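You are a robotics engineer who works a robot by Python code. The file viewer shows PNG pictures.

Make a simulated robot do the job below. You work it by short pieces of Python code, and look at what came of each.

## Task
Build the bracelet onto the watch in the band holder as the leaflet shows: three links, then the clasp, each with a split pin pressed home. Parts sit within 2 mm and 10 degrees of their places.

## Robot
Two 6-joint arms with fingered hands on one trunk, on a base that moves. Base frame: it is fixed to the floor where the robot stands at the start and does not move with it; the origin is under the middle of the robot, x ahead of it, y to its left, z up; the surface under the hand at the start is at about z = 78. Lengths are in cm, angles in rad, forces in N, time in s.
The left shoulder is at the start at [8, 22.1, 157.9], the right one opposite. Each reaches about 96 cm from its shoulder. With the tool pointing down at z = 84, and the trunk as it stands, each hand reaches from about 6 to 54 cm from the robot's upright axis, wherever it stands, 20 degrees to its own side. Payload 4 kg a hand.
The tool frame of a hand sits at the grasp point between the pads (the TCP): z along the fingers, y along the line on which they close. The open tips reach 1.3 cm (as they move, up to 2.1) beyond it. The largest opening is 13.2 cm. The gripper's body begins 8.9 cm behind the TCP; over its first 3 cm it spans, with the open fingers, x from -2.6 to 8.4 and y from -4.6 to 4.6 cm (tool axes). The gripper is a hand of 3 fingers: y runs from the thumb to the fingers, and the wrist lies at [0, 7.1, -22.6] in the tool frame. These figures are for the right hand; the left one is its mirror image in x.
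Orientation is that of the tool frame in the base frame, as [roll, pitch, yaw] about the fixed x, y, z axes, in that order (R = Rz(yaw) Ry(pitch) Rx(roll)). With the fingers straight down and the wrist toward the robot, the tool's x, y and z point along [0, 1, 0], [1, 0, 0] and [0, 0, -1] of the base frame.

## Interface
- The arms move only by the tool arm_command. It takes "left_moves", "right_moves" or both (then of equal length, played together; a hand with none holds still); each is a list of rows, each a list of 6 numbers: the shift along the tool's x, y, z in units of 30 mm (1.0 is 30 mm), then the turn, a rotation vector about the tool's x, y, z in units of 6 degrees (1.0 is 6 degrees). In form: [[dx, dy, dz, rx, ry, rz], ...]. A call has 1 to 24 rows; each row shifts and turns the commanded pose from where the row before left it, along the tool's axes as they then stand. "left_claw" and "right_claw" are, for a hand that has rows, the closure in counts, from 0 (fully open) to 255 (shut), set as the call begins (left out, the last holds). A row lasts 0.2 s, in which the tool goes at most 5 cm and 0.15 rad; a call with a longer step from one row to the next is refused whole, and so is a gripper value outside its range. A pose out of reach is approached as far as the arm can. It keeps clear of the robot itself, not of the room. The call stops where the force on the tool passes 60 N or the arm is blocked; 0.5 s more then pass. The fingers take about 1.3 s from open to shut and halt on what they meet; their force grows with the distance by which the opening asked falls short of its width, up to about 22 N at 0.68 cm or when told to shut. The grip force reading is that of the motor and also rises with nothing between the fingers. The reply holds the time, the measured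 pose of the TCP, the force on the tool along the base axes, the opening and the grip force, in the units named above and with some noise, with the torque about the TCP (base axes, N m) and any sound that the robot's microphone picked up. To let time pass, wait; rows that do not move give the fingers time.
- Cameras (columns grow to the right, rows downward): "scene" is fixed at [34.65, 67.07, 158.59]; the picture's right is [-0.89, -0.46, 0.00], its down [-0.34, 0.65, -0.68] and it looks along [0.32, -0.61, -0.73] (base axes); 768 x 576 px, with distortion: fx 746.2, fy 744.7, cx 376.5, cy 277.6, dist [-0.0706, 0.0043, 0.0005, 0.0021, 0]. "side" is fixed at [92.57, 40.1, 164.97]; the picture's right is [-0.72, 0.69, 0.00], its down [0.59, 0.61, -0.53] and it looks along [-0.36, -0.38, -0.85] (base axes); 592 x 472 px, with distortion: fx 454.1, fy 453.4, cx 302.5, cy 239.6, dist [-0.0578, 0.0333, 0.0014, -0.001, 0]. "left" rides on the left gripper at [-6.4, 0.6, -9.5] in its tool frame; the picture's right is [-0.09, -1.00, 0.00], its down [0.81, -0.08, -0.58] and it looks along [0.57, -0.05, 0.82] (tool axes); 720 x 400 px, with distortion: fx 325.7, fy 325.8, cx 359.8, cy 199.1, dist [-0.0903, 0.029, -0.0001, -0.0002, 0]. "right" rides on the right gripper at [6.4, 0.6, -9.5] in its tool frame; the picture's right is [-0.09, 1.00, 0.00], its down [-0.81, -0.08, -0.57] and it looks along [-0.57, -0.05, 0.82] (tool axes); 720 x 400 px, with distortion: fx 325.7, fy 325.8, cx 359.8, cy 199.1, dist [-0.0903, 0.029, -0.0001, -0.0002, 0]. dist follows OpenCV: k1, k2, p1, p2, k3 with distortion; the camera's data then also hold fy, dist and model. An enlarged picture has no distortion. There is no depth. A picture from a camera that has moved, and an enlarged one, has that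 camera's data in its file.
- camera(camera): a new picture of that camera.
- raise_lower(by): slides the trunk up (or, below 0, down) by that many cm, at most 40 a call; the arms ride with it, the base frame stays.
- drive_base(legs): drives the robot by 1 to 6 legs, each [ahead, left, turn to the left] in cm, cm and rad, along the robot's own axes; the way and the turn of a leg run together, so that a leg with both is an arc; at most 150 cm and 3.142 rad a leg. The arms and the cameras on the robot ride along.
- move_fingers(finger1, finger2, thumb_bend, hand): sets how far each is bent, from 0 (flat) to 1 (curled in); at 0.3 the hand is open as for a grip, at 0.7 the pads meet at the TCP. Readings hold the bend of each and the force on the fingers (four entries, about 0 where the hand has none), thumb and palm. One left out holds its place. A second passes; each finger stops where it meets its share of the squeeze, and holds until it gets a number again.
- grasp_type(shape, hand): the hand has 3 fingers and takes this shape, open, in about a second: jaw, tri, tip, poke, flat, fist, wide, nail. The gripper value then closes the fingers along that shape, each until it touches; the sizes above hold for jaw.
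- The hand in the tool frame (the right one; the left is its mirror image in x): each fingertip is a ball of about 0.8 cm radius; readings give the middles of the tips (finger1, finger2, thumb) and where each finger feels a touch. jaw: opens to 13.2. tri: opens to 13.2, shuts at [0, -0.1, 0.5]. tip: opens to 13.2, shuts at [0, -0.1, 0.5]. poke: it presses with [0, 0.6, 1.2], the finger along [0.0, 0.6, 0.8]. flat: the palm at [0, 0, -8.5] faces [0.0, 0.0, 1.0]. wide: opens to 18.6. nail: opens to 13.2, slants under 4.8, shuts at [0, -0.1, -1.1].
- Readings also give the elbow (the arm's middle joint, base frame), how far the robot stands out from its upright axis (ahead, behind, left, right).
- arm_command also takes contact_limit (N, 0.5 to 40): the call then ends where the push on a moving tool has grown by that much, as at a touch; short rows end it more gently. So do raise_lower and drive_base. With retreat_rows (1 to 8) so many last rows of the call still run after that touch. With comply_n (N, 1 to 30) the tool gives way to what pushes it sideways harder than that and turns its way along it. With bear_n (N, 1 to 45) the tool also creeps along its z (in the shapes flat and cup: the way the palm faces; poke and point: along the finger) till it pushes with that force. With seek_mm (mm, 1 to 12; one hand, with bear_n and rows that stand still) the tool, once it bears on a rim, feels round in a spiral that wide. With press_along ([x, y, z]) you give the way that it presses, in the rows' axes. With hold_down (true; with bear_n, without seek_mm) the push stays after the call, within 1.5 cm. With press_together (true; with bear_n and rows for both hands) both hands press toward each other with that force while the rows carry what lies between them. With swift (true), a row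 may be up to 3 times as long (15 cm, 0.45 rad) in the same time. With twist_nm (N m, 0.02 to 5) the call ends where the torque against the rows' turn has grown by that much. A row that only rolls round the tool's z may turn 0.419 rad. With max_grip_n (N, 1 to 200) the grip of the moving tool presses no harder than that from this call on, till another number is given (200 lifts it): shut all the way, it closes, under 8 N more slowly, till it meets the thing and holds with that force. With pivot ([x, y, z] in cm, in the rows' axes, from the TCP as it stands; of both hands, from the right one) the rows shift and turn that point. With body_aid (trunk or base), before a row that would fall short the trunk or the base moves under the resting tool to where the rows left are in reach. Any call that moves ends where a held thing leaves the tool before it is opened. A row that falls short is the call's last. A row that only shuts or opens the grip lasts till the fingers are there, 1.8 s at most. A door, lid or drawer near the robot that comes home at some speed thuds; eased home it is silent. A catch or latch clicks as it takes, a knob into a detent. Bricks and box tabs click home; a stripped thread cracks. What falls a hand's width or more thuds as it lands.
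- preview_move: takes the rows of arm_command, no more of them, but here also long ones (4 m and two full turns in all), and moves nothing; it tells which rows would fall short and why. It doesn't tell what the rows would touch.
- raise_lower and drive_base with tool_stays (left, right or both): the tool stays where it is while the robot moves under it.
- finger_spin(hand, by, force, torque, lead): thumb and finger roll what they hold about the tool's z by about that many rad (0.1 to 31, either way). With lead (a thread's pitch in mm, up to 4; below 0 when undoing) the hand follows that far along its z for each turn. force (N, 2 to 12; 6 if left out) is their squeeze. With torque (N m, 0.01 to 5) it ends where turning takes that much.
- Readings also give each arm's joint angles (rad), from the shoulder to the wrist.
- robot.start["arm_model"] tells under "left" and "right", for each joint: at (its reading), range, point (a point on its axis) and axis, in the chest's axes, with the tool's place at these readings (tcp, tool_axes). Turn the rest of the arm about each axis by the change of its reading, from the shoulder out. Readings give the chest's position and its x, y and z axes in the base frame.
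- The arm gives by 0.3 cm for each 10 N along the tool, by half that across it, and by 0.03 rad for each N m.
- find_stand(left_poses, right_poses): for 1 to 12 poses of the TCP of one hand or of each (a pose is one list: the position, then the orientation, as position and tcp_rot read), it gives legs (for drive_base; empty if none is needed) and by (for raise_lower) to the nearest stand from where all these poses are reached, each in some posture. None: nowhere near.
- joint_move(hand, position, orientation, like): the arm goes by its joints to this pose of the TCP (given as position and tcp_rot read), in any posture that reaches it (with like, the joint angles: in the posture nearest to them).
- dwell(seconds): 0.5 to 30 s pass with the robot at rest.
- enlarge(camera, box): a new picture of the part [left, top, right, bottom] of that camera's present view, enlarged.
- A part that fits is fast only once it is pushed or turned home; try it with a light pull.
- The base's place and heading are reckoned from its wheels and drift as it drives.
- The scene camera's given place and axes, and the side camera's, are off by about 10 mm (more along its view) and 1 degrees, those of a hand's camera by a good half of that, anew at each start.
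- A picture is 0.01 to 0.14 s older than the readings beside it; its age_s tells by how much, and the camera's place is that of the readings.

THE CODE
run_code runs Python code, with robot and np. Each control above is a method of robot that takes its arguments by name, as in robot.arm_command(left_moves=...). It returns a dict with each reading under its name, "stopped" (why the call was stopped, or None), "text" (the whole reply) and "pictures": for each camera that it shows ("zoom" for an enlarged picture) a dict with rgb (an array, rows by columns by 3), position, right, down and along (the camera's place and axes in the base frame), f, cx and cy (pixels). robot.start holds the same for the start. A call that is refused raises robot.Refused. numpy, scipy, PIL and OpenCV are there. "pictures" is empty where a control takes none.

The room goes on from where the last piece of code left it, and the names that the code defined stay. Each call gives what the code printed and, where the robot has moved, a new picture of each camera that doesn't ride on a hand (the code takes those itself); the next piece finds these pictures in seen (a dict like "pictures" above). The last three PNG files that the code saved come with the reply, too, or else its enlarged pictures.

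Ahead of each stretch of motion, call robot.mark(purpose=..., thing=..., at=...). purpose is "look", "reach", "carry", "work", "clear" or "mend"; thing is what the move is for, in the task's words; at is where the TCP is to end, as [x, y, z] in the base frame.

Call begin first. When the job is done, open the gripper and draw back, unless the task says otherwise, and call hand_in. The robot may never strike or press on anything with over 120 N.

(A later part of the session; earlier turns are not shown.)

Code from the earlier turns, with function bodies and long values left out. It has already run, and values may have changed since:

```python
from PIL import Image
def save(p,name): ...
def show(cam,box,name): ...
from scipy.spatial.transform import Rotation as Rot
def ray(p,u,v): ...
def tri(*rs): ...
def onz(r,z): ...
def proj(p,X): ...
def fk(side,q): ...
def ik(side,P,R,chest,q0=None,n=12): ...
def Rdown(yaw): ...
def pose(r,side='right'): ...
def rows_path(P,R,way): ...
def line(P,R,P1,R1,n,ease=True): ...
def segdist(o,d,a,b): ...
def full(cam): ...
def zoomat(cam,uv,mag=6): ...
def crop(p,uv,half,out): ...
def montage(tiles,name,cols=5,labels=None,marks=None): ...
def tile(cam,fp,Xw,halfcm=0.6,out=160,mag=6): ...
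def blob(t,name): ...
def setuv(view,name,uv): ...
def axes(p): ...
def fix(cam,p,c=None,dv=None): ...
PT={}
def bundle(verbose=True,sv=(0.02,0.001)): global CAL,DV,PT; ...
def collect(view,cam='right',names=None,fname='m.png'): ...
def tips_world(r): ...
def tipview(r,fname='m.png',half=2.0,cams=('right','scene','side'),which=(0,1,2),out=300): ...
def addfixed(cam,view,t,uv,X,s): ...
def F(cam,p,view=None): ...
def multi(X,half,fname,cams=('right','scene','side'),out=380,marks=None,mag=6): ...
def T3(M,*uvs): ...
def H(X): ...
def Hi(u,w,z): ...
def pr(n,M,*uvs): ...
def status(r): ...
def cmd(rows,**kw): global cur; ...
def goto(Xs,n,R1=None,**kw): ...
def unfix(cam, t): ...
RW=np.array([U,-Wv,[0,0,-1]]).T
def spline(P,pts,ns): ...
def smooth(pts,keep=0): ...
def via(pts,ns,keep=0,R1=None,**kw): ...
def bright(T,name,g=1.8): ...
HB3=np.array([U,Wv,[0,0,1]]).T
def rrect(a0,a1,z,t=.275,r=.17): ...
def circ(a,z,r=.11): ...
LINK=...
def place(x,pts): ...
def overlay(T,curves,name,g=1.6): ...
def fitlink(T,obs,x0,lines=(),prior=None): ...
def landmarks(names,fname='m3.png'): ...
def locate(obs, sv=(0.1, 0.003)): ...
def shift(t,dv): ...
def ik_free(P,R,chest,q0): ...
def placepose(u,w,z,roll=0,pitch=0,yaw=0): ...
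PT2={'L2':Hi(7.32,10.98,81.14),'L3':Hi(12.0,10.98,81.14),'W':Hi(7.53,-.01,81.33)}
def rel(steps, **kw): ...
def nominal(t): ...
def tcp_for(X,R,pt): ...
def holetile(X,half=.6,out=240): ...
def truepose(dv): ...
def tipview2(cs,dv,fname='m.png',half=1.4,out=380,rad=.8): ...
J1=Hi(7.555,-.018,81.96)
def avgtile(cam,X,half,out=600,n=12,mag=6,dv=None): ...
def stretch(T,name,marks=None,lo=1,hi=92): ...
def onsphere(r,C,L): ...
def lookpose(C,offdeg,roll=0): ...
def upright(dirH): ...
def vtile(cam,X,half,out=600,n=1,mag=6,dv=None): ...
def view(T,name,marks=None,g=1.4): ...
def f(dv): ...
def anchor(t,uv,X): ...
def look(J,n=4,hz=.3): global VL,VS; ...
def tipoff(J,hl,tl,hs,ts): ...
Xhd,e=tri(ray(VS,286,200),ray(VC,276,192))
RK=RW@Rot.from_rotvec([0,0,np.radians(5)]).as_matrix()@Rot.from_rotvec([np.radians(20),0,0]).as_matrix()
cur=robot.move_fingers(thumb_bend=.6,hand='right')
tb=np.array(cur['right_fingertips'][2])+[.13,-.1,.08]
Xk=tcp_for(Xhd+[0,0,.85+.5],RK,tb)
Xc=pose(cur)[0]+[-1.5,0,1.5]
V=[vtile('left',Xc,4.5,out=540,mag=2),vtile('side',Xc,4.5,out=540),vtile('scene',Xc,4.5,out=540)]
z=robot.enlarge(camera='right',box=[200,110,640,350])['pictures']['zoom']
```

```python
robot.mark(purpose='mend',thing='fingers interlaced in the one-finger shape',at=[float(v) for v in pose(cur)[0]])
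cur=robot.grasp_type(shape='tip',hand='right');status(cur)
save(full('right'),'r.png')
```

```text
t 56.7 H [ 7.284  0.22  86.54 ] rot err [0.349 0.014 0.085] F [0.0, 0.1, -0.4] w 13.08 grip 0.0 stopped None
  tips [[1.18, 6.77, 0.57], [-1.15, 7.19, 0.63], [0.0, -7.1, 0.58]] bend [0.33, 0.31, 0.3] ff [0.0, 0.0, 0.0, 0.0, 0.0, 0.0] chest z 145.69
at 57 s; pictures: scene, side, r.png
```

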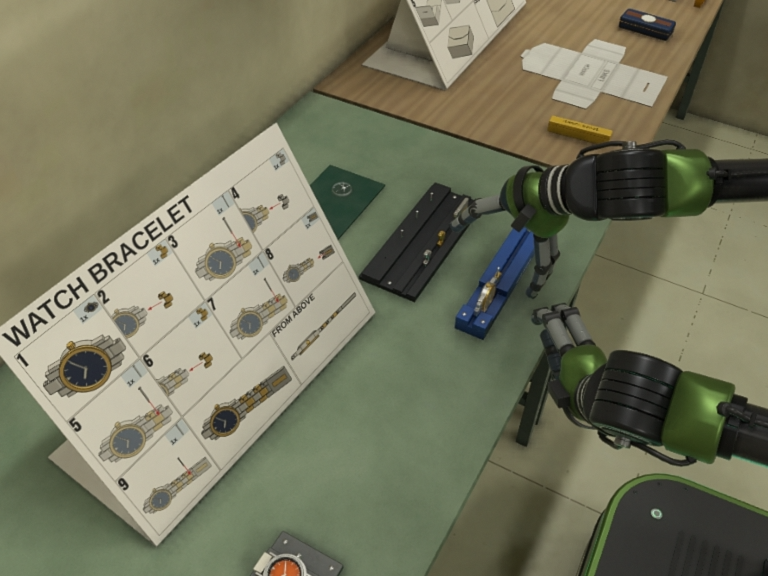

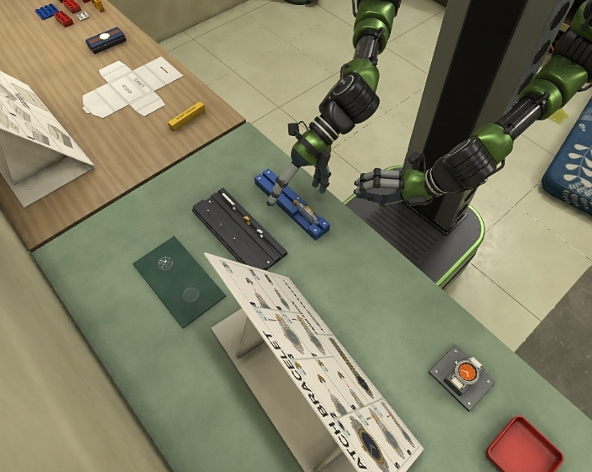

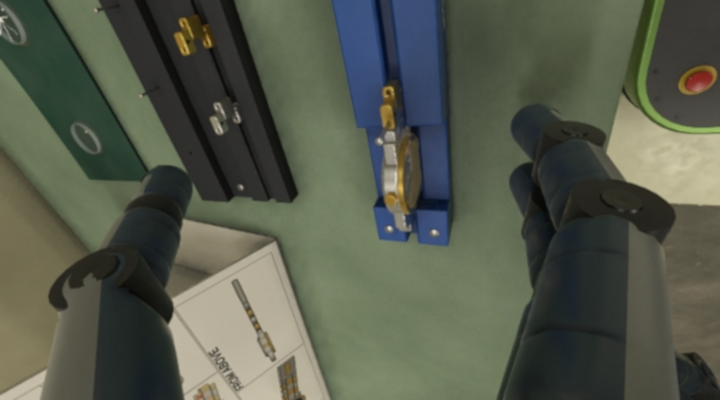

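```python
TB_=np.array([.14,-2.55,.7])
robot.mark(purpose='reach',thing="first split pin's head",at=[float(v) for v in tcp_for(Xhd+[0,0,.85],RK,TB_)])
r=goto(tcp_for(Xhd+[0,0,.85+.6],RK,TB_),7,R1=RK,right_claw=195)
def thumbview(Xh_,hz=.75):
    global V
    Xm=Xh_+[0,0,hz]
    V=[vtile('left',Xm,1.8,out=540,mag=5),vtile('side',Xm,1.8,out=540),vtile('scene',Xm,1.8,out=540)]
    P,R=pose(cur);C=P+R@TB_;Mk=[]
    for t in V:
        Mk.append([proj(t,Xh_),proj(t,C)]+[proj(t,C+.8*(np.cos(a)*t['right']+np.sin(a)*t['down'])) for a in np.arange(0,6.28,.3927)])
    montage(bright(V,'',1.5),'m1.png',3,None,Mk);print('ball predicted',H(C),[np.round(m[1]) for m in Mk])
thumbview(Xhd);save(full('right'),'r.png')
```

```text
t 58.7 H [ 6.993 -2.726 84.91 ] rot err [0.349 0.014 0.085] F [-0.1, 0.0, 0.0] w 3.39 grip 3.7 stopped None
  tips [[1.26, 2.39, 0.52], [-1.23, 2.43, 0.49], [-0.07, -2.39, 0.43]] bend [0.6, 0.6, 0.6] ff [0.0, 0.0, 0.0, 0.0, 0.0, 0.0] chest z 145.69
ball predicted [ 7.357 -0.112 85.126] [array([258., 158.]), array([284., 206.]), array([270., 198.])]
at 59 s; pictures: scene, side, m1.png, r.png
```

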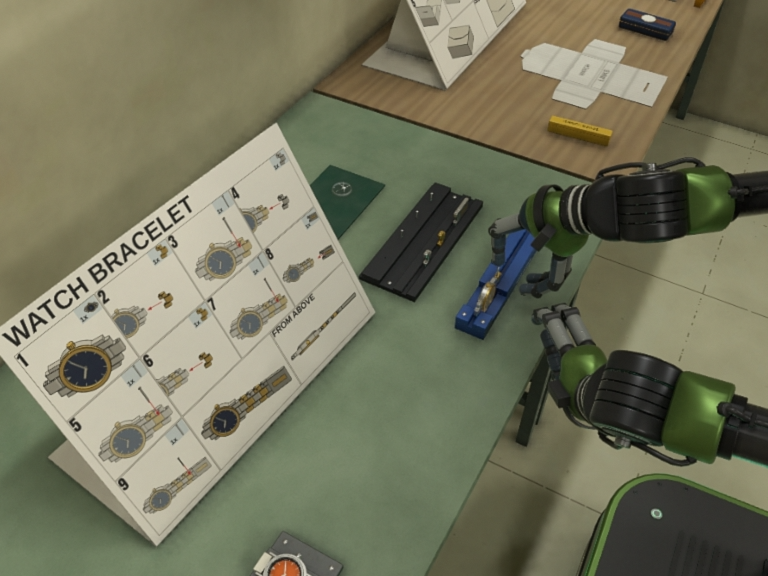

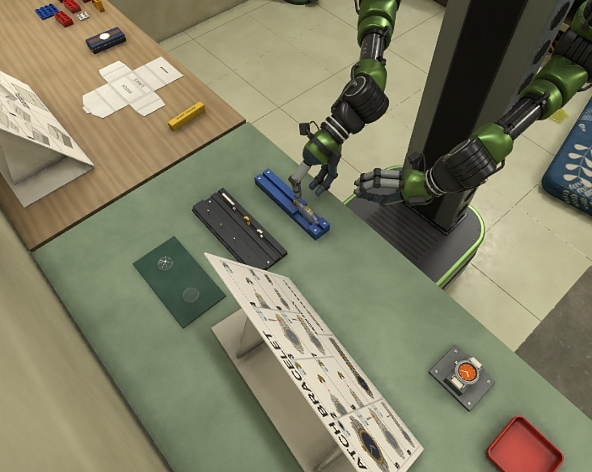

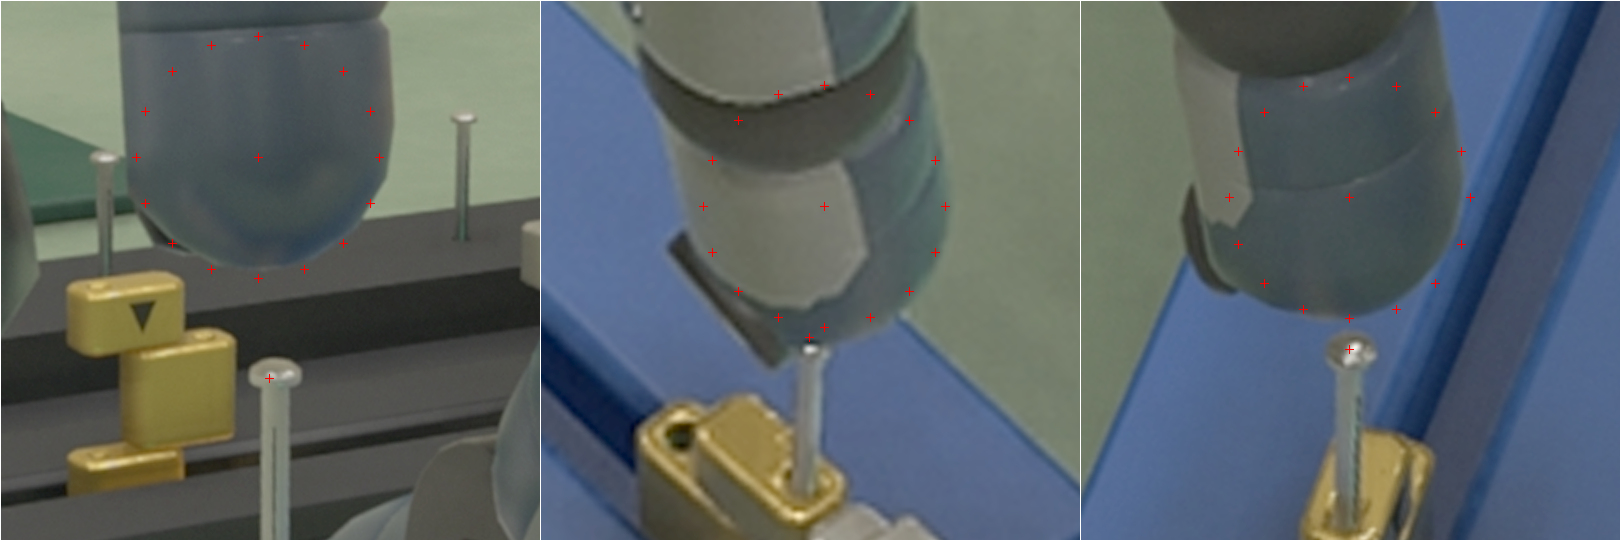

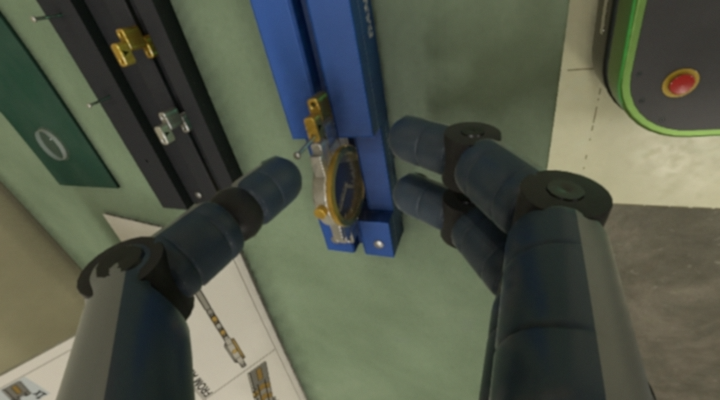

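```python
def balloff(Xh_,hl,bl,bs,bc):
    C,e=tri(ray(anchor(V[0],hl,Xh_),*bl),ray(V[1],*bs),ray(V[2],*bc));d=HB3.T@(C-Xh_);print('ball-head',d,np.round(e,2));return d
d=balloff(Xhd,(275,374),(258,140),(280,212),(252,192))
robot.mark(purpose='work',thing='first split pin, pressed home',at=[float(v) for v in pose(cur)[0]+[0,0,-2.3]])
cu,cw=-d[0]+.03,-d[1]+.03
r=rel([(cu*.6,cw*.6,-.2),(cu*.4,cw*.4,-.25),(0,0,-.2)]+[(0,0,-.2)]*9+[(0,0,0)]*2,contact_limit=10)
thumbview(J1,.7)
```

```text
ball-head [-0.138  0.057  1.6  ] [0.04 0.02 0.03]
t 61.8 H [ 7.326 -2.801 82.43 ] rot err [0.354 0.012 0.092] F [0.6, -0.2, 5.6] w 3.34 grip 0.0 stopped None
  tips [[1.26, 2.39, 0.52], [-1.22, 2.38, 0.54], [0.03, -2.6, 0.37]] bend [0.61, 0.61, 0.6] ff [0.0, 0.0, 0.0, 0.1, 5.4, 0.0] chest z 145.69
   left_mean force [0.38, -0.02, -0.02]
   right_mean force [-0.36, 0.11, 5.82]
   right_touch [None, None, [0.0, -2.17, 1.05]]
ball predicted [ 7.71  -0.191 82.656] [array([303., 274.]), array([275., 243.]), array([301., 260.])]
at 62 s; pictures: scene, side, m1.png
```

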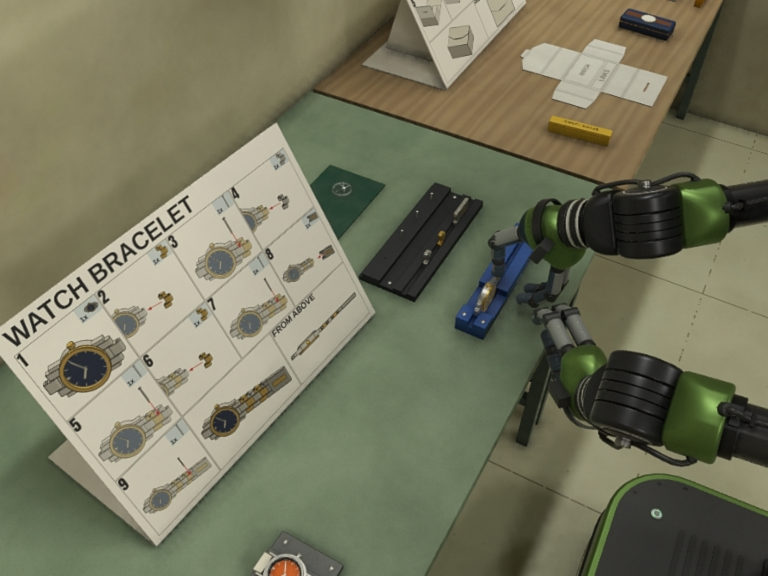

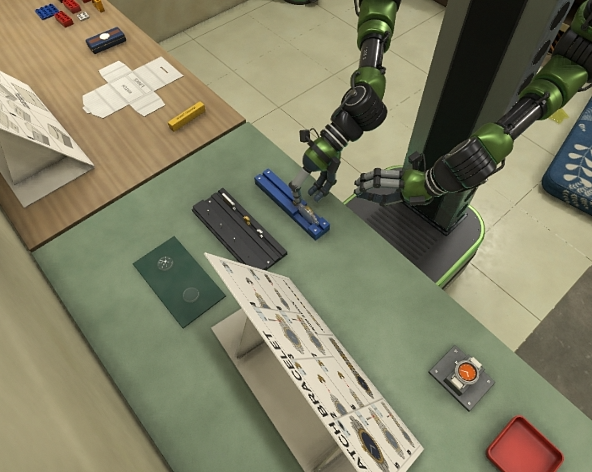

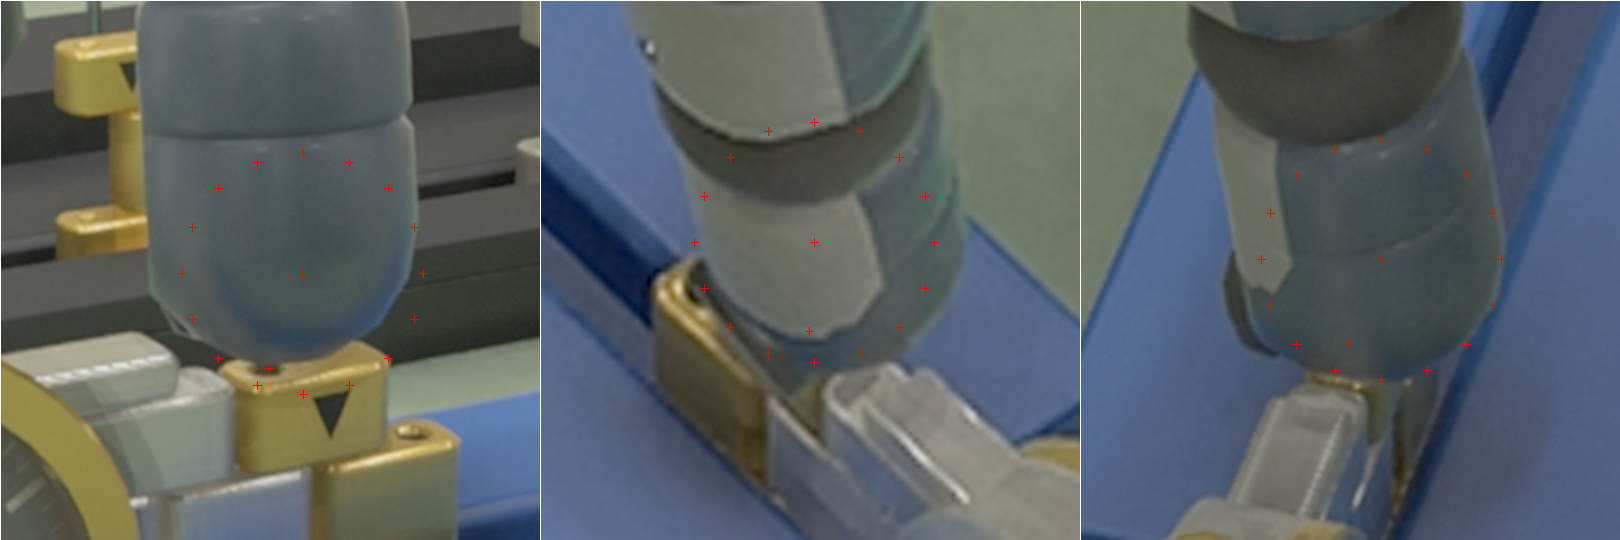

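```python
r=rel([(-.02,.04,-.12),(-.02,.04,-.12)]+[(0,0,-.12)]*5+[(0,0,0)]*2,contact_limit=11)
print([l for l in r['text'].split('\n') if 'sound' in l or 'click' in l or 'heard' in l])
thumbview(J1,.7)
```

```text
t 63.9 H [ 7.069 -2.863 81.87 ] rot err [0.356 0.014 0.093] F [-1.4, 0.6, 8.5] w 3.35 grip 0.0 stopped None
  tips [[1.26, 2.39, 0.52], [-1.22, 2.38, 0.54], [0.01, -2.52, 0.31]] bend [0.61, 0.61, 0.6] ff [0.0, 0.0, 0.0, 0.1, 8.8, 0.0] chest z 145.79
   left_mean force [-0.14, -0.29, 0.04]
   right_mean force [-0.3, 0.34, 8.45]
   right_touch [None, None, [-0.03, -2.37, 0.69]]
   heard snap
['heard: snap']
ball predicted [ 7.455 -0.253 82.104] [array([275., 361.]), array([307., 310.]), array([299., 346.])]
at 64 s; pictures: scene, side, m1.png
```

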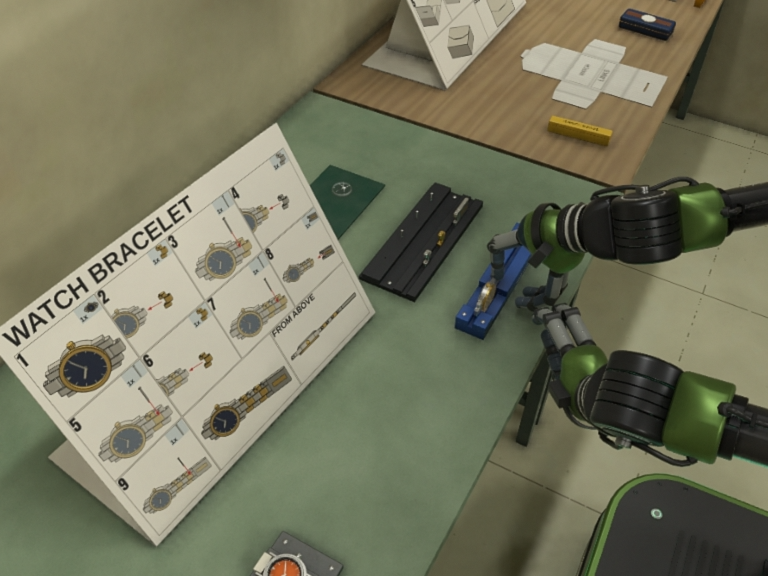

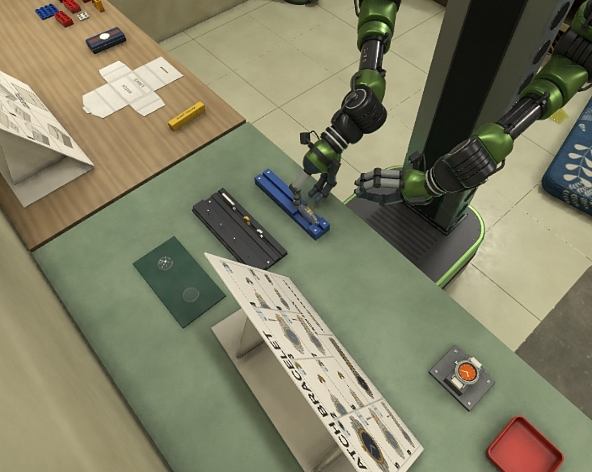

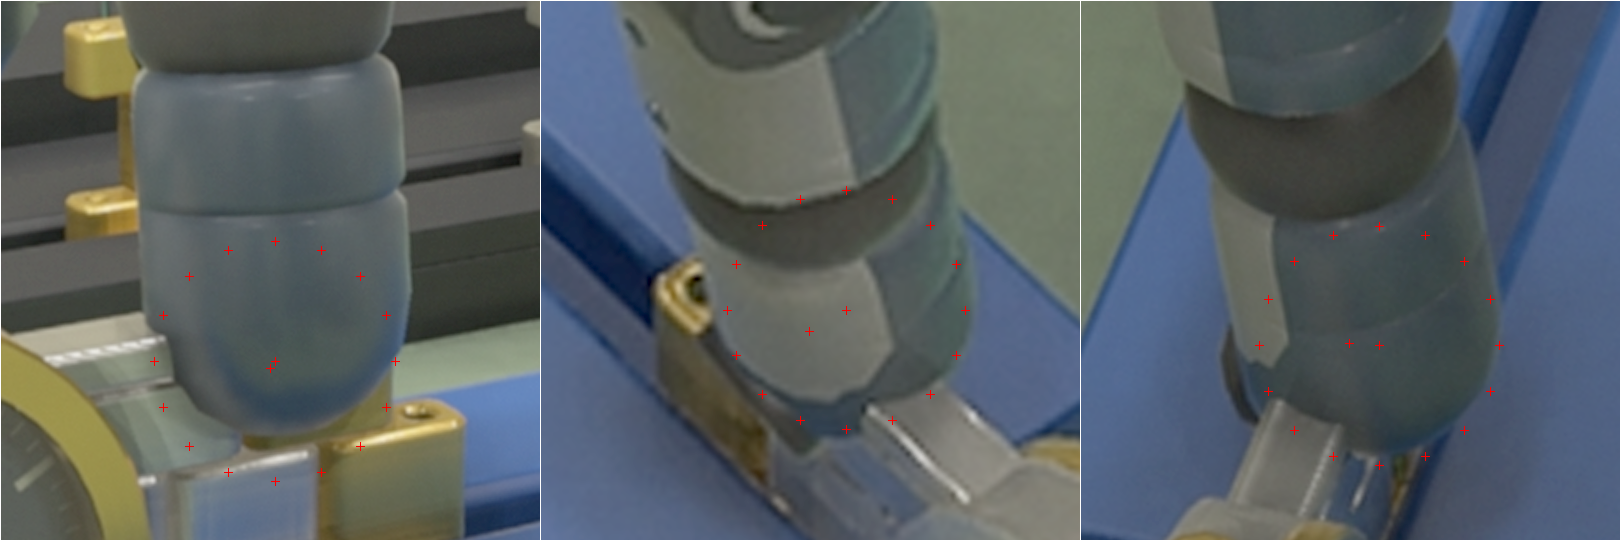

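```python
RL2=RW@Rot.from_rotvec([0,0,np.radians(38.5)]).as_matrix()
LPINCH=np.array([.72,.0,.35])
L2g=Hi(7.32+.38,10.975,81.14-.28)
Xg=tcp_for(L2g,RL2,LPINCH);hg=H(Xg);print(hg)
robot.mark(purpose='reach',thing='second link (steel)',at=[float(v) for v in Xg])
h=H(pose(cur)[0])
r=via([Hi(h[0],h[1],h[2]+1.5),Hi(h[0]+.2,h[1]+.6,86.3),Hi(hg[0],hg[1]-2,85.6),Hi(hg[0],hg[1],84.0)],[2,2,7,3],keep=2,R1=RL2,max_grip_n=10)
cur=robot.move_fingers(finger1=.63,finger2=.3,thumb_bend=.63,hand='right');status(cur)
V=[vtile('left',J1+[0,-.3,-.3],1.6,out=540),vtile('side',J1+[0,-.3,-.3],1.6,out=540,n=2),vtile('scene',J1+[0,-.3,-.3],1.6,out=540)];view(V,'m1.png',[Hi(7.53,-.01,81.96),Hi(8.73,-.01,81.33)])
save(full('right'),'r.png')
```

```text
[ 7.137 11.423 81.21 ]
t 67.1 H [ 7.275 11.39  83.24 ] rot err [-0.012  0.005  0.67 ] F [-0.2, 0.1, 0.3] w 3.14 grip 0.2 stopped None
  tips [[1.26, 2.39, 0.52], [-1.22, 2.38, 0.54], [-0.01, -2.47, 0.39]] bend [0.61, 0.61, 0.61] ff [0.0, 0.0, 0.0, 0.1, 0.0, 0.0] chest z 145.69
t 68.5 H [ 7.179 11.536 83.46 ] rot err [-0.009  0.006  0.665] F [-0.2, 0.1, 0.1] w 2.71 grip 0.1 stopped None
  tips [[1.14, 1.98, 0.43], [-1.18, 5.16, 0.72], [0.02, -2.04, 0.37]] bend [0.63, 0.44, 0.63] ff [0.1, 0.0, 0.0, 0.1, 0.0, 0.0] chest z 145.72
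   left_mean force [0.15, 0.17, 0.1]
   right_mean force [0.01, 0.04, -0.08]
at 68 s; pictures: scene, side, m1.png, r.png
```

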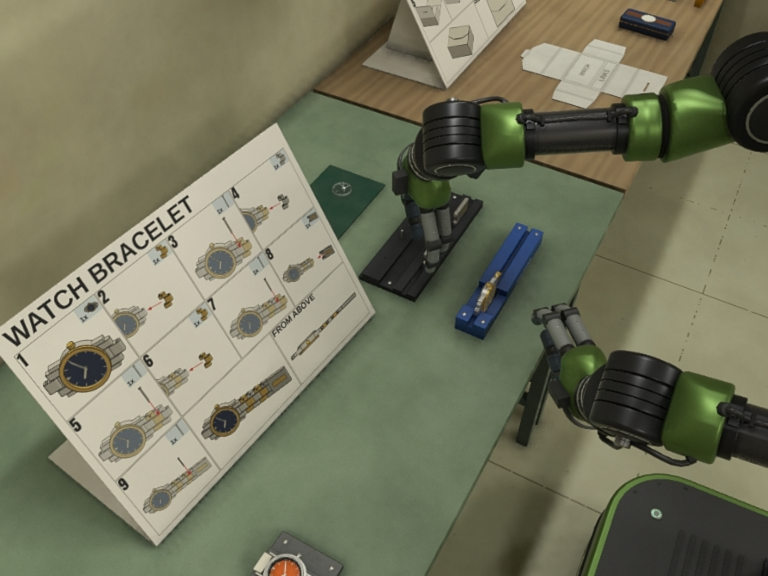

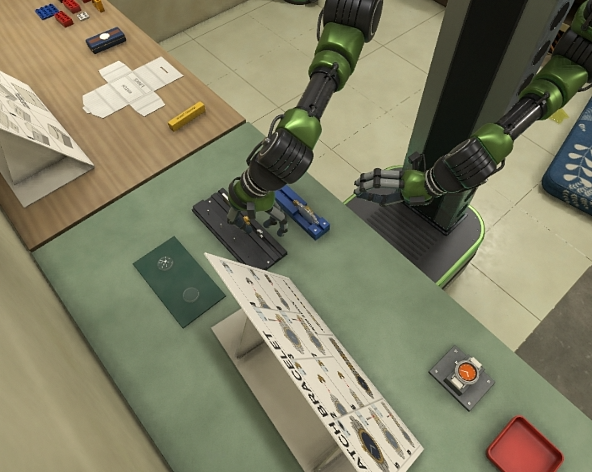

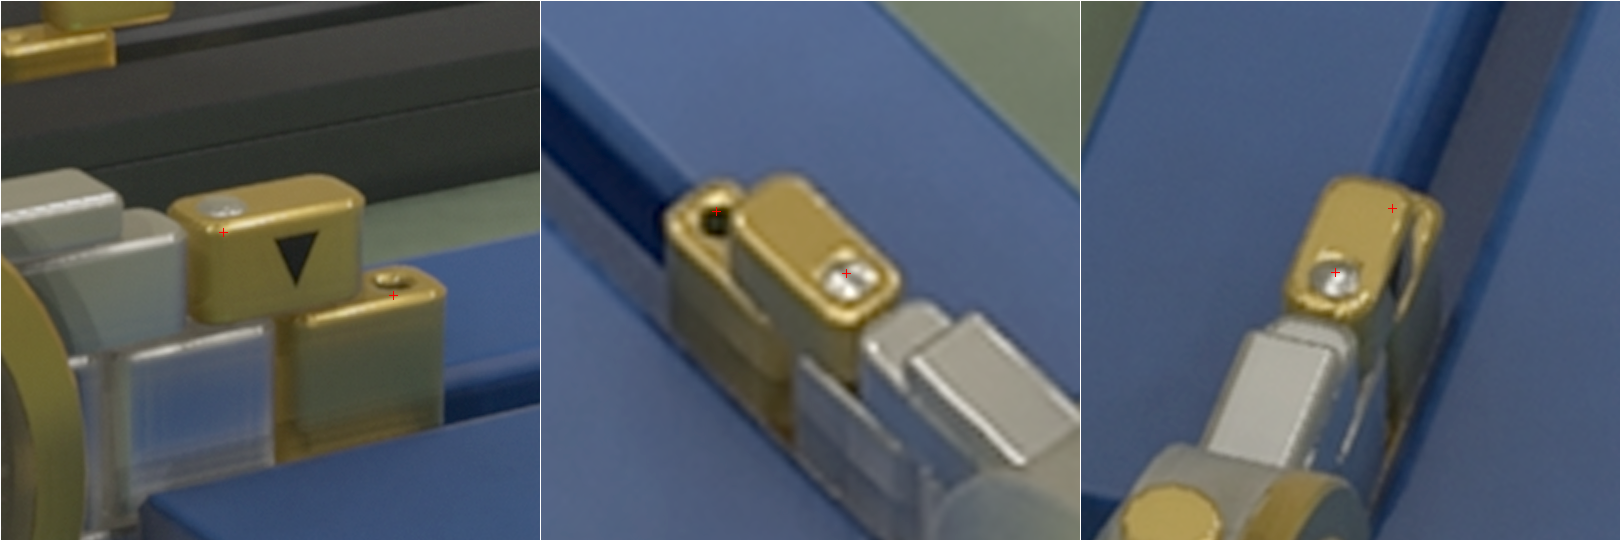

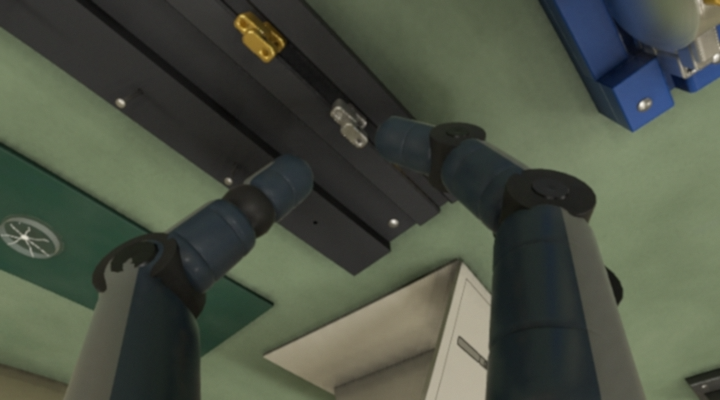

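```python
def loc(names,fname='m3.png',drop=()):
    LM=landmarks(names,fname);return locate([(LM[k][0],LM[k][1],PT[k]) for k in LM if k not in drop and LM[k][1] is not None])
r=via([Xg+[0,0,.9],Xg],[2,2],R1=RL2)
dv=loc(['p3','tn','hna']);Pt,Rt=truepose(dv);print('true',H(Pt),'want',hg,'grip point in tool',Rt.T@(L2g-Pt))
Xm=L2g+[0,0,-.2]
V=[vtile('right',Xm,2.8,out=540,mag=2.5,dv=dv),vtile('side',Xm,2.8,out=540),vtile('scene',Xm,2.8,out=540)];view(V,'m1.png',[PT2['L2'],L2g,Pt+Rt@LPINCH])
```

```text
t 69.9 H [ 7.21  11.497 81.11 ] rot err [-0.004  0.001  0.675] F [-0.1, -0.2, -0.2] w 2.71 grip 0.1 stopped None
  tips [[1.14, 1.98, 0.43], [-1.23, 6.39, 0.74], [0.02, -2.04, 0.37]] bend [0.63, 0.36, 0.63] ff [0.1, 0.0, 0.0, 0.0, 0.0, 0.0] chest z 145.72
[('p3', array([86.416, 44.97 ])), ('tn', array([102.187,  54.472])), ('hna', array([114.669,  54.18 ]))]
dv (u,w,z) [-0.034  0.277  0.022] rot [0.001 0.001 0.003] res [ 0.4  0.5 -1.  -0.   0.4 -0.3]
true [ 7.156 11.773 81.14 ] want [ 7.137 11.423 81.21 ] grip point in tool [0.922 0.285 0.282]
at 70 s; pictures: scene, side, m3.png, m1.png
```

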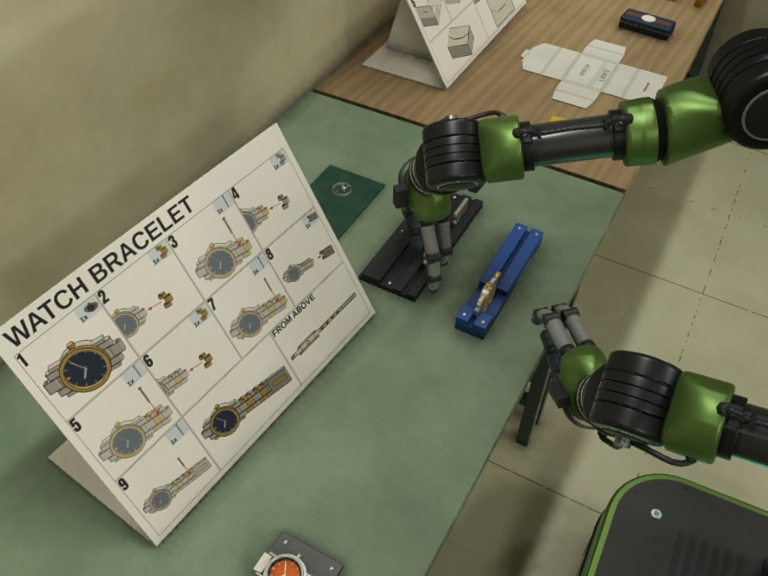

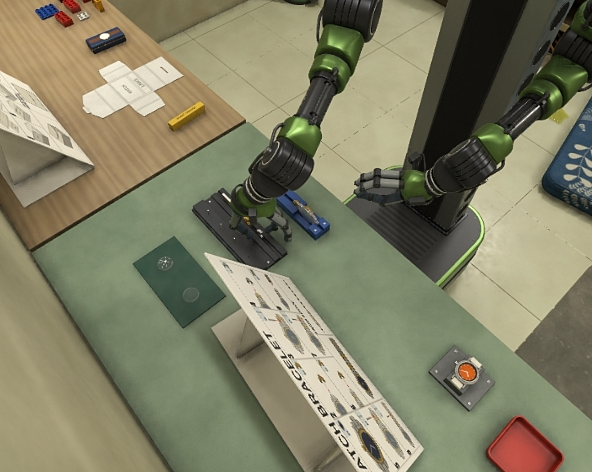

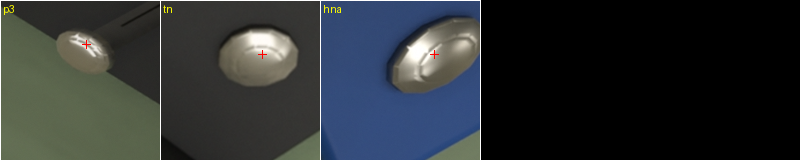

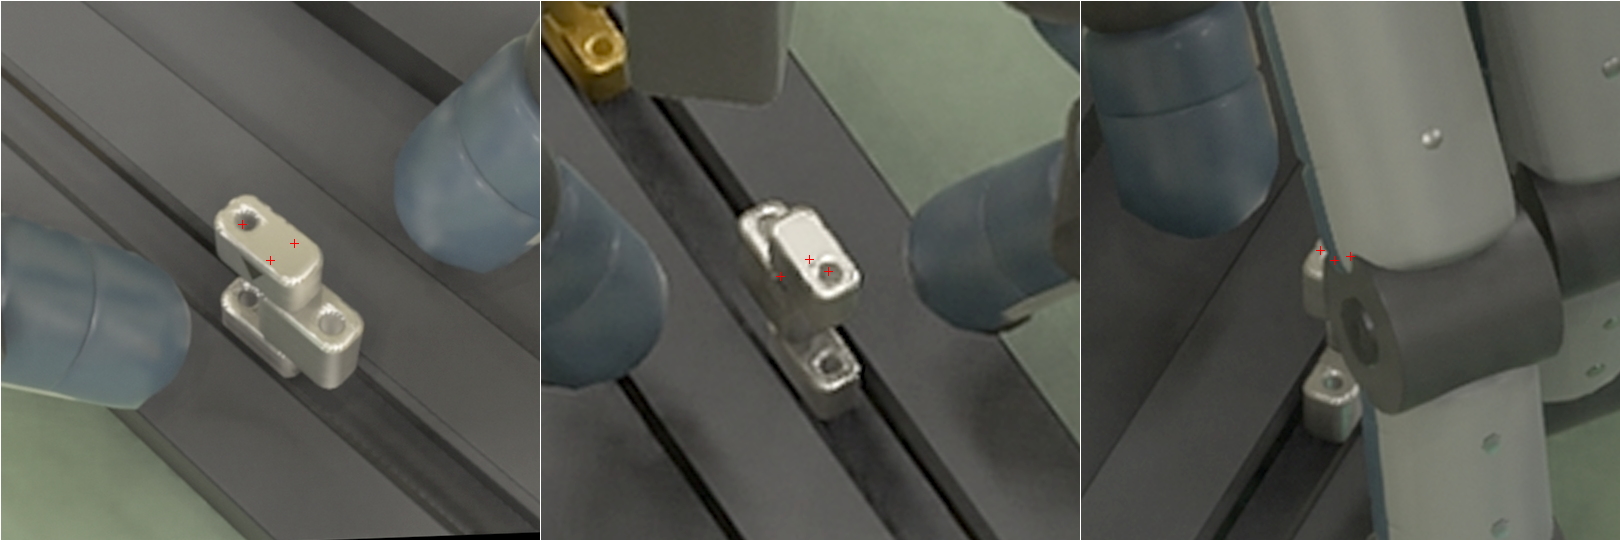

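```python
LM=landmarks(['p3','tn','hna']);t2=holetile(PT2['L2'])
dv=locate([(LM['p3'][0],np.array([83,51]),PT['p3']),(LM['tn'][0],np.array([99,56]),PT['tn']),(LM['hna'][0],LM['hna'][1],PT['hna'])])
Pt,Rt=truepose(dv);e=HB3.T@(L2g-(Pt+Rt@LPINCH));print('error',e)
r=rel([e*.5,e*.5])
dv=loc(['tn','hna']);Pt,Rt=truepose(dv);e=HB3.T@(L2g-(Pt+Rt@LPINCH));print('error',e)
if np.abs(e).max()<.15:
    cur=robot.move_fingers(finger1=.735,thumb_bend=.715,hand='right');status(cur)
V=[vtile('right',Xm,2.0,out=540,mag=3,dv=dv),vtile('side',Xm,2.0,out=540,n=2),vtile('scene',Xm,2.0,out=540)];view(V,'m1.png',[PT2['L2'],PT2['L2']-[0,0,1.78]])
```

```text
[('p3', array([86.358, 44.887])), ('tn', array([102.193,  54.494])), ('hna', array([114.667,  54.145]))]
dv (u,w,z) [-0.048  0.22  -0.003] rot [0.003 0.001 0.001] res [ 0.2  0.2 -0.5  0.2  0.1 -0.2]
error [-0.009 -0.313  0.087]
t 70.9 H [ 7.127 11.113 81.28 ] rot err [-0.004  0.001  0.675] F [0.8, 0.0, 0.0] w 2.71 grip 0.1 stopped None
  tips [[1.14, 1.98, 0.43], [-1.22, 7.16, 0.55], [0.02, -2.04, 0.37]] bend [0.63, 0.31, 0.63] ff [0.1, 0.0, 0.0, 0.0, 0.0, 0.1] chest z 145.72
[('tn', array([96.772, 62.591])), ('hna', array([115.889,  54.499]))]
dv (u,w,z) [-0.074  0.18  -0.039] rot [ 0.002  0.    -0.002] res [ 0.   0.  -0.1  0.1]
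error [ 0.081  0.107 -0.041]
t 72.3 H [ 7.136 11.134 81.28 ] rot err [-0.004  0.001  0.675] F [-0.4, -0.3, 0.1] w 0.38 grip 4.2 stopped None
  tips [[1.2, 0.58, 0.3], [-1.18, 7.45, 0.63], [-0.04, -0.84, 0.31]] bend [0.71, 0.29, 0.71] ff [4.9, 0.0, 0.0, 0.0, 4.9, 0.1] chest z 145.72
   left_mean force [-0.04, 0.02, 0.29]
   right_mean force [-0.15, -0.09, -0.34]
   right_touch [[0.82, 0.19, 0.32], None, [0.51, -0.3, 0.25]]
at 72 s; pictures: scene, side, m3.png, m1.png
```

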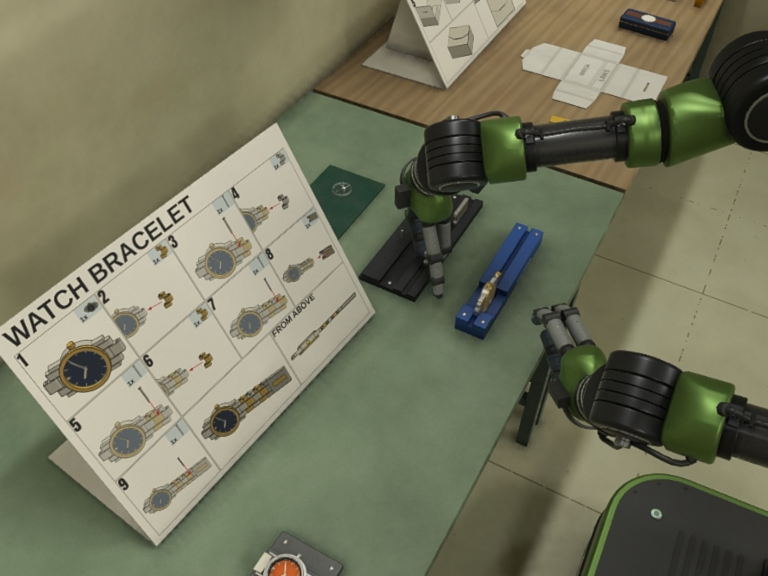

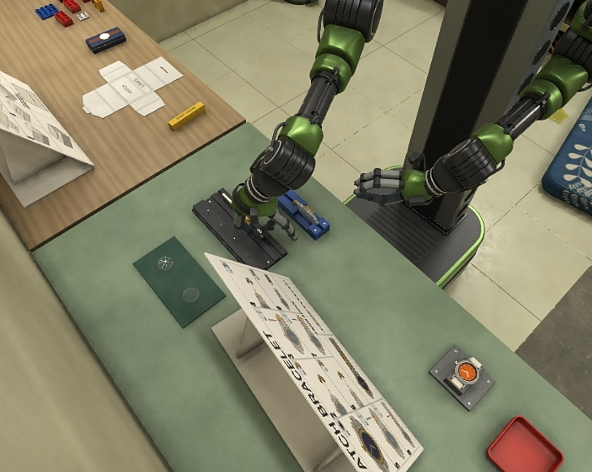

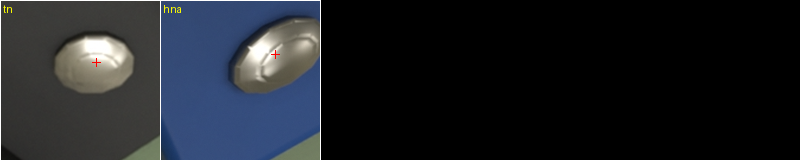

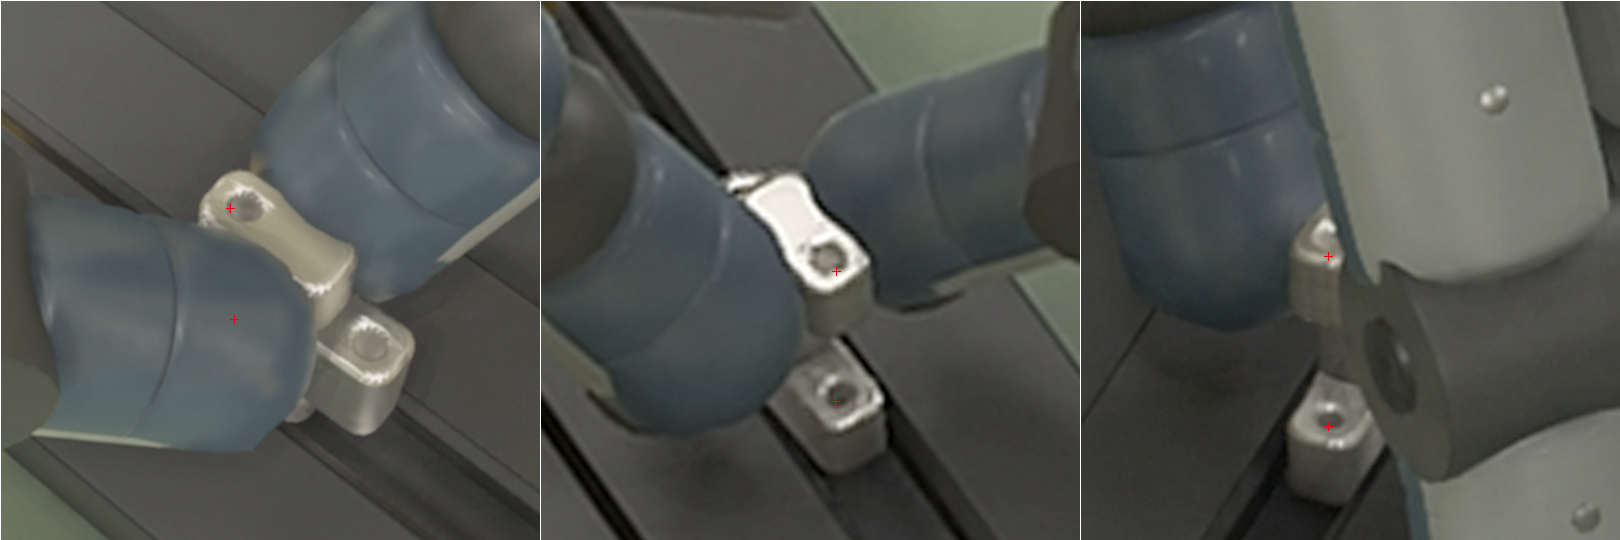

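```python
h=H(pose(cur)[0]);hh=np.array([9.7-.28,.13,83.35+.08])
robot.mark(purpose='carry',thing='second link (steel)',at=[float(v) for v in Hi(8.73-.28,.13,82.05)])
r=via([Hi(h[0],h[1],h[2]+.8),Hi(h[0],h[1],h[2]+2.2),Hi(h[0]+.3,h[1]-1.2,86.0),Hi(hh[0],hh[1]+1.2,86.2),Hi(hh[0],hh[1],85.0),Hi(*hh)],[2,1,2,6,1,2],keep=3,R1=RL2)
dv=loc(['hna','hnb','p2']);save(full('right'),'r.png')
Xm=Hi(9.7,0,82.2)
V=[vtile('right',Xm,2.0,out=400,mag=3,dv=dv),vtile('side',Xm,2.0,out=400,n=2),vtile('scene',Xm,2.0,out=400),vtile('left',Xm,2.0,out=400,mag=5)];view(V,'m1.png',[Hi(7.52,0,81.96),Hi(8.72,0,81.33)])
```

```text
t 75.5 H [ 9.587  0.201 83.44 ] rot err [0.002 0.005 0.675] F [0.0, -0.1, 0.0] w 0.32 grip 5.8 stopped None
  tips [[1.2, 0.58, 0.3], [-1.18, 7.45, 0.63], [-0.03, -0.75, 0.28]] bend [0.71, 0.29, 0.72] ff [6.0, 0.0, 0.0, 0.0, 6.0, 0.0] chest z 145.73
   right_touch [[0.81, 0.11, 0.32], None, [0.57, -0.24, 0.3]]
[('hna', array([108.093,  61.275])), ('hnb', array([32.158, 90.91 ])), ('p2', array([ 6.426, 16.176]))]
dv (u,w,z) [-0.094  0.347 -0.025] rot [ 0.003 -0.003  0.03 ] res [-28.2   6.3  24.2  -8.7   3.8   2.7]
at 76 s; pictures: scene, side, m3.png, r.png, m1.png
```

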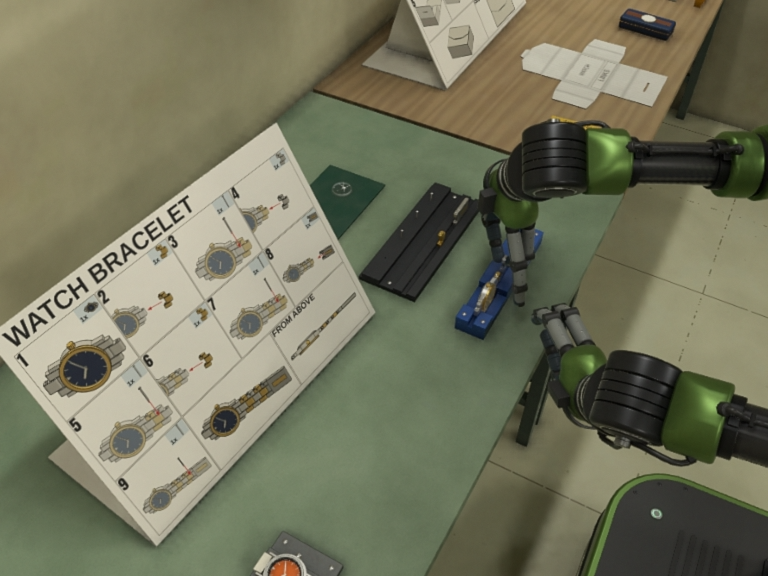

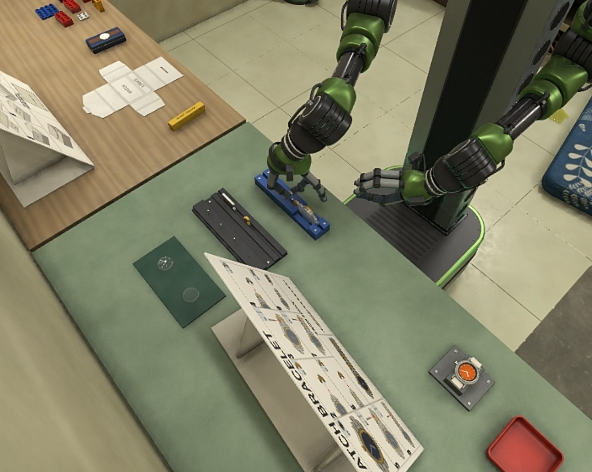

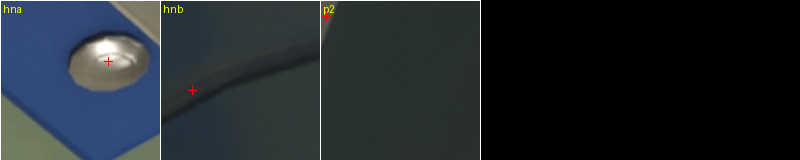

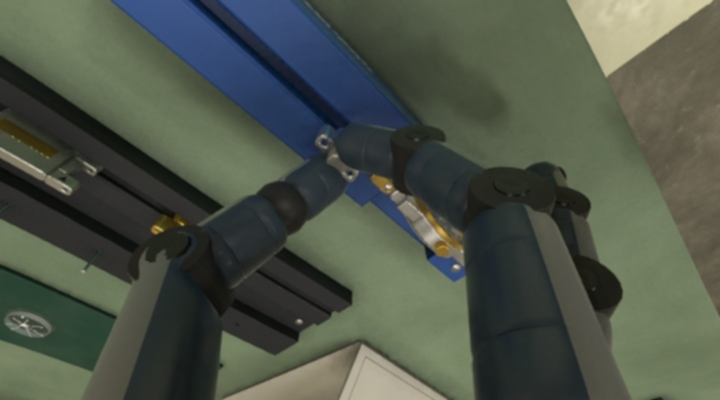

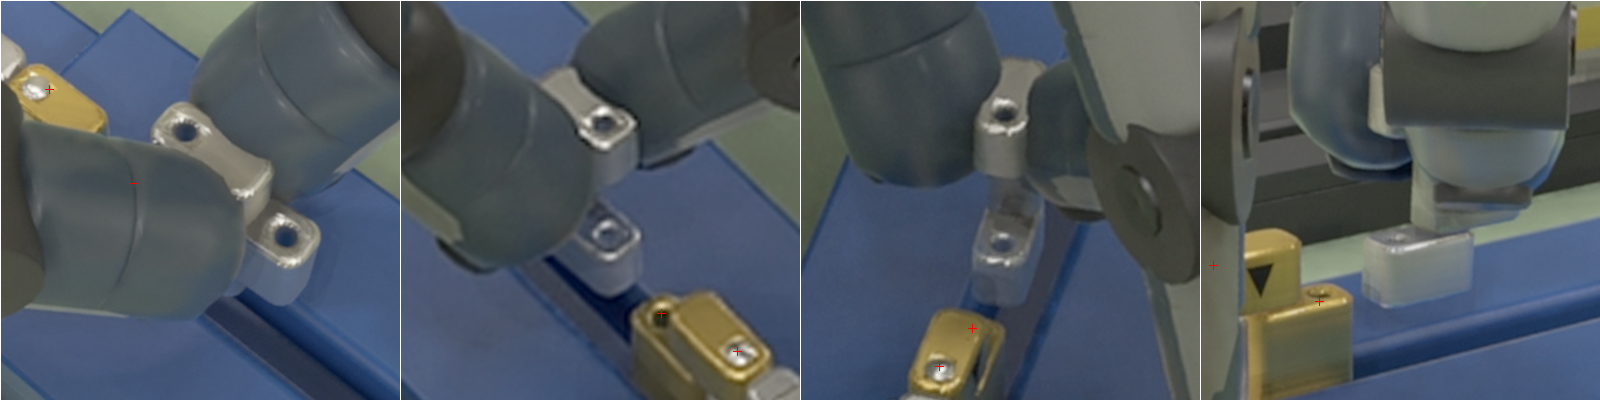

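```python
J1=Hi(7.515,-.005,81.97);T1=Hi(8.72,.0,81.32)
pr('pin1 head',V[1:3],(339,352),(139,370));print('tongue1',H(onz(ray(V[1],262,318),81.32)))
VV=[anchor(shift(V[0],-dv),(36,89),J1),V[1],V[2],anchor(V[3],(120,293),T1)]
obs=[(1,(0,0,0),(204,122),2),(2,(0,0,0),(205,109),2),(1,(0,0,-1.76),(206,235),2),(2,(0,0,-1.76),(200,243),2),(3,(0,0,-1.76),(198,236),3),(0,(0,0,0),(185,130),4),(0,(1.2,0,-.64),(285,235),4)]
xl=fitlink(VV,obs,np.array([9.7,0,83.35,0,0,0]))
overlay(VV,[place(xl,c) for c in LINK],'m1.png',1.3)
print('foot',[H(p) for p in place(xl,[(-.2,0,-2.4),(.75,0,-2.4)])])
```

```text
pin1 head [ 7.51  -0.007 81.935] [0.009 0.009]
tongue1 [ 8.674  0.03  81.32 ]
pos [ 9.704 -0.048 83.46 ] rot deg (about u,w,z) [0.964 2.784 1.64 ] res [-0.2 -0.6 -0.1  0.8  0.3 -0.5 -0.2 -0.9 -0.9  1.2  0.4  0.1 -0.2 -0.2]
foot [array([ 9.387, -0.015, 81.073]), array([10.335,  0.013, 81.027])]
at 76 s; pictures: m1.png
```

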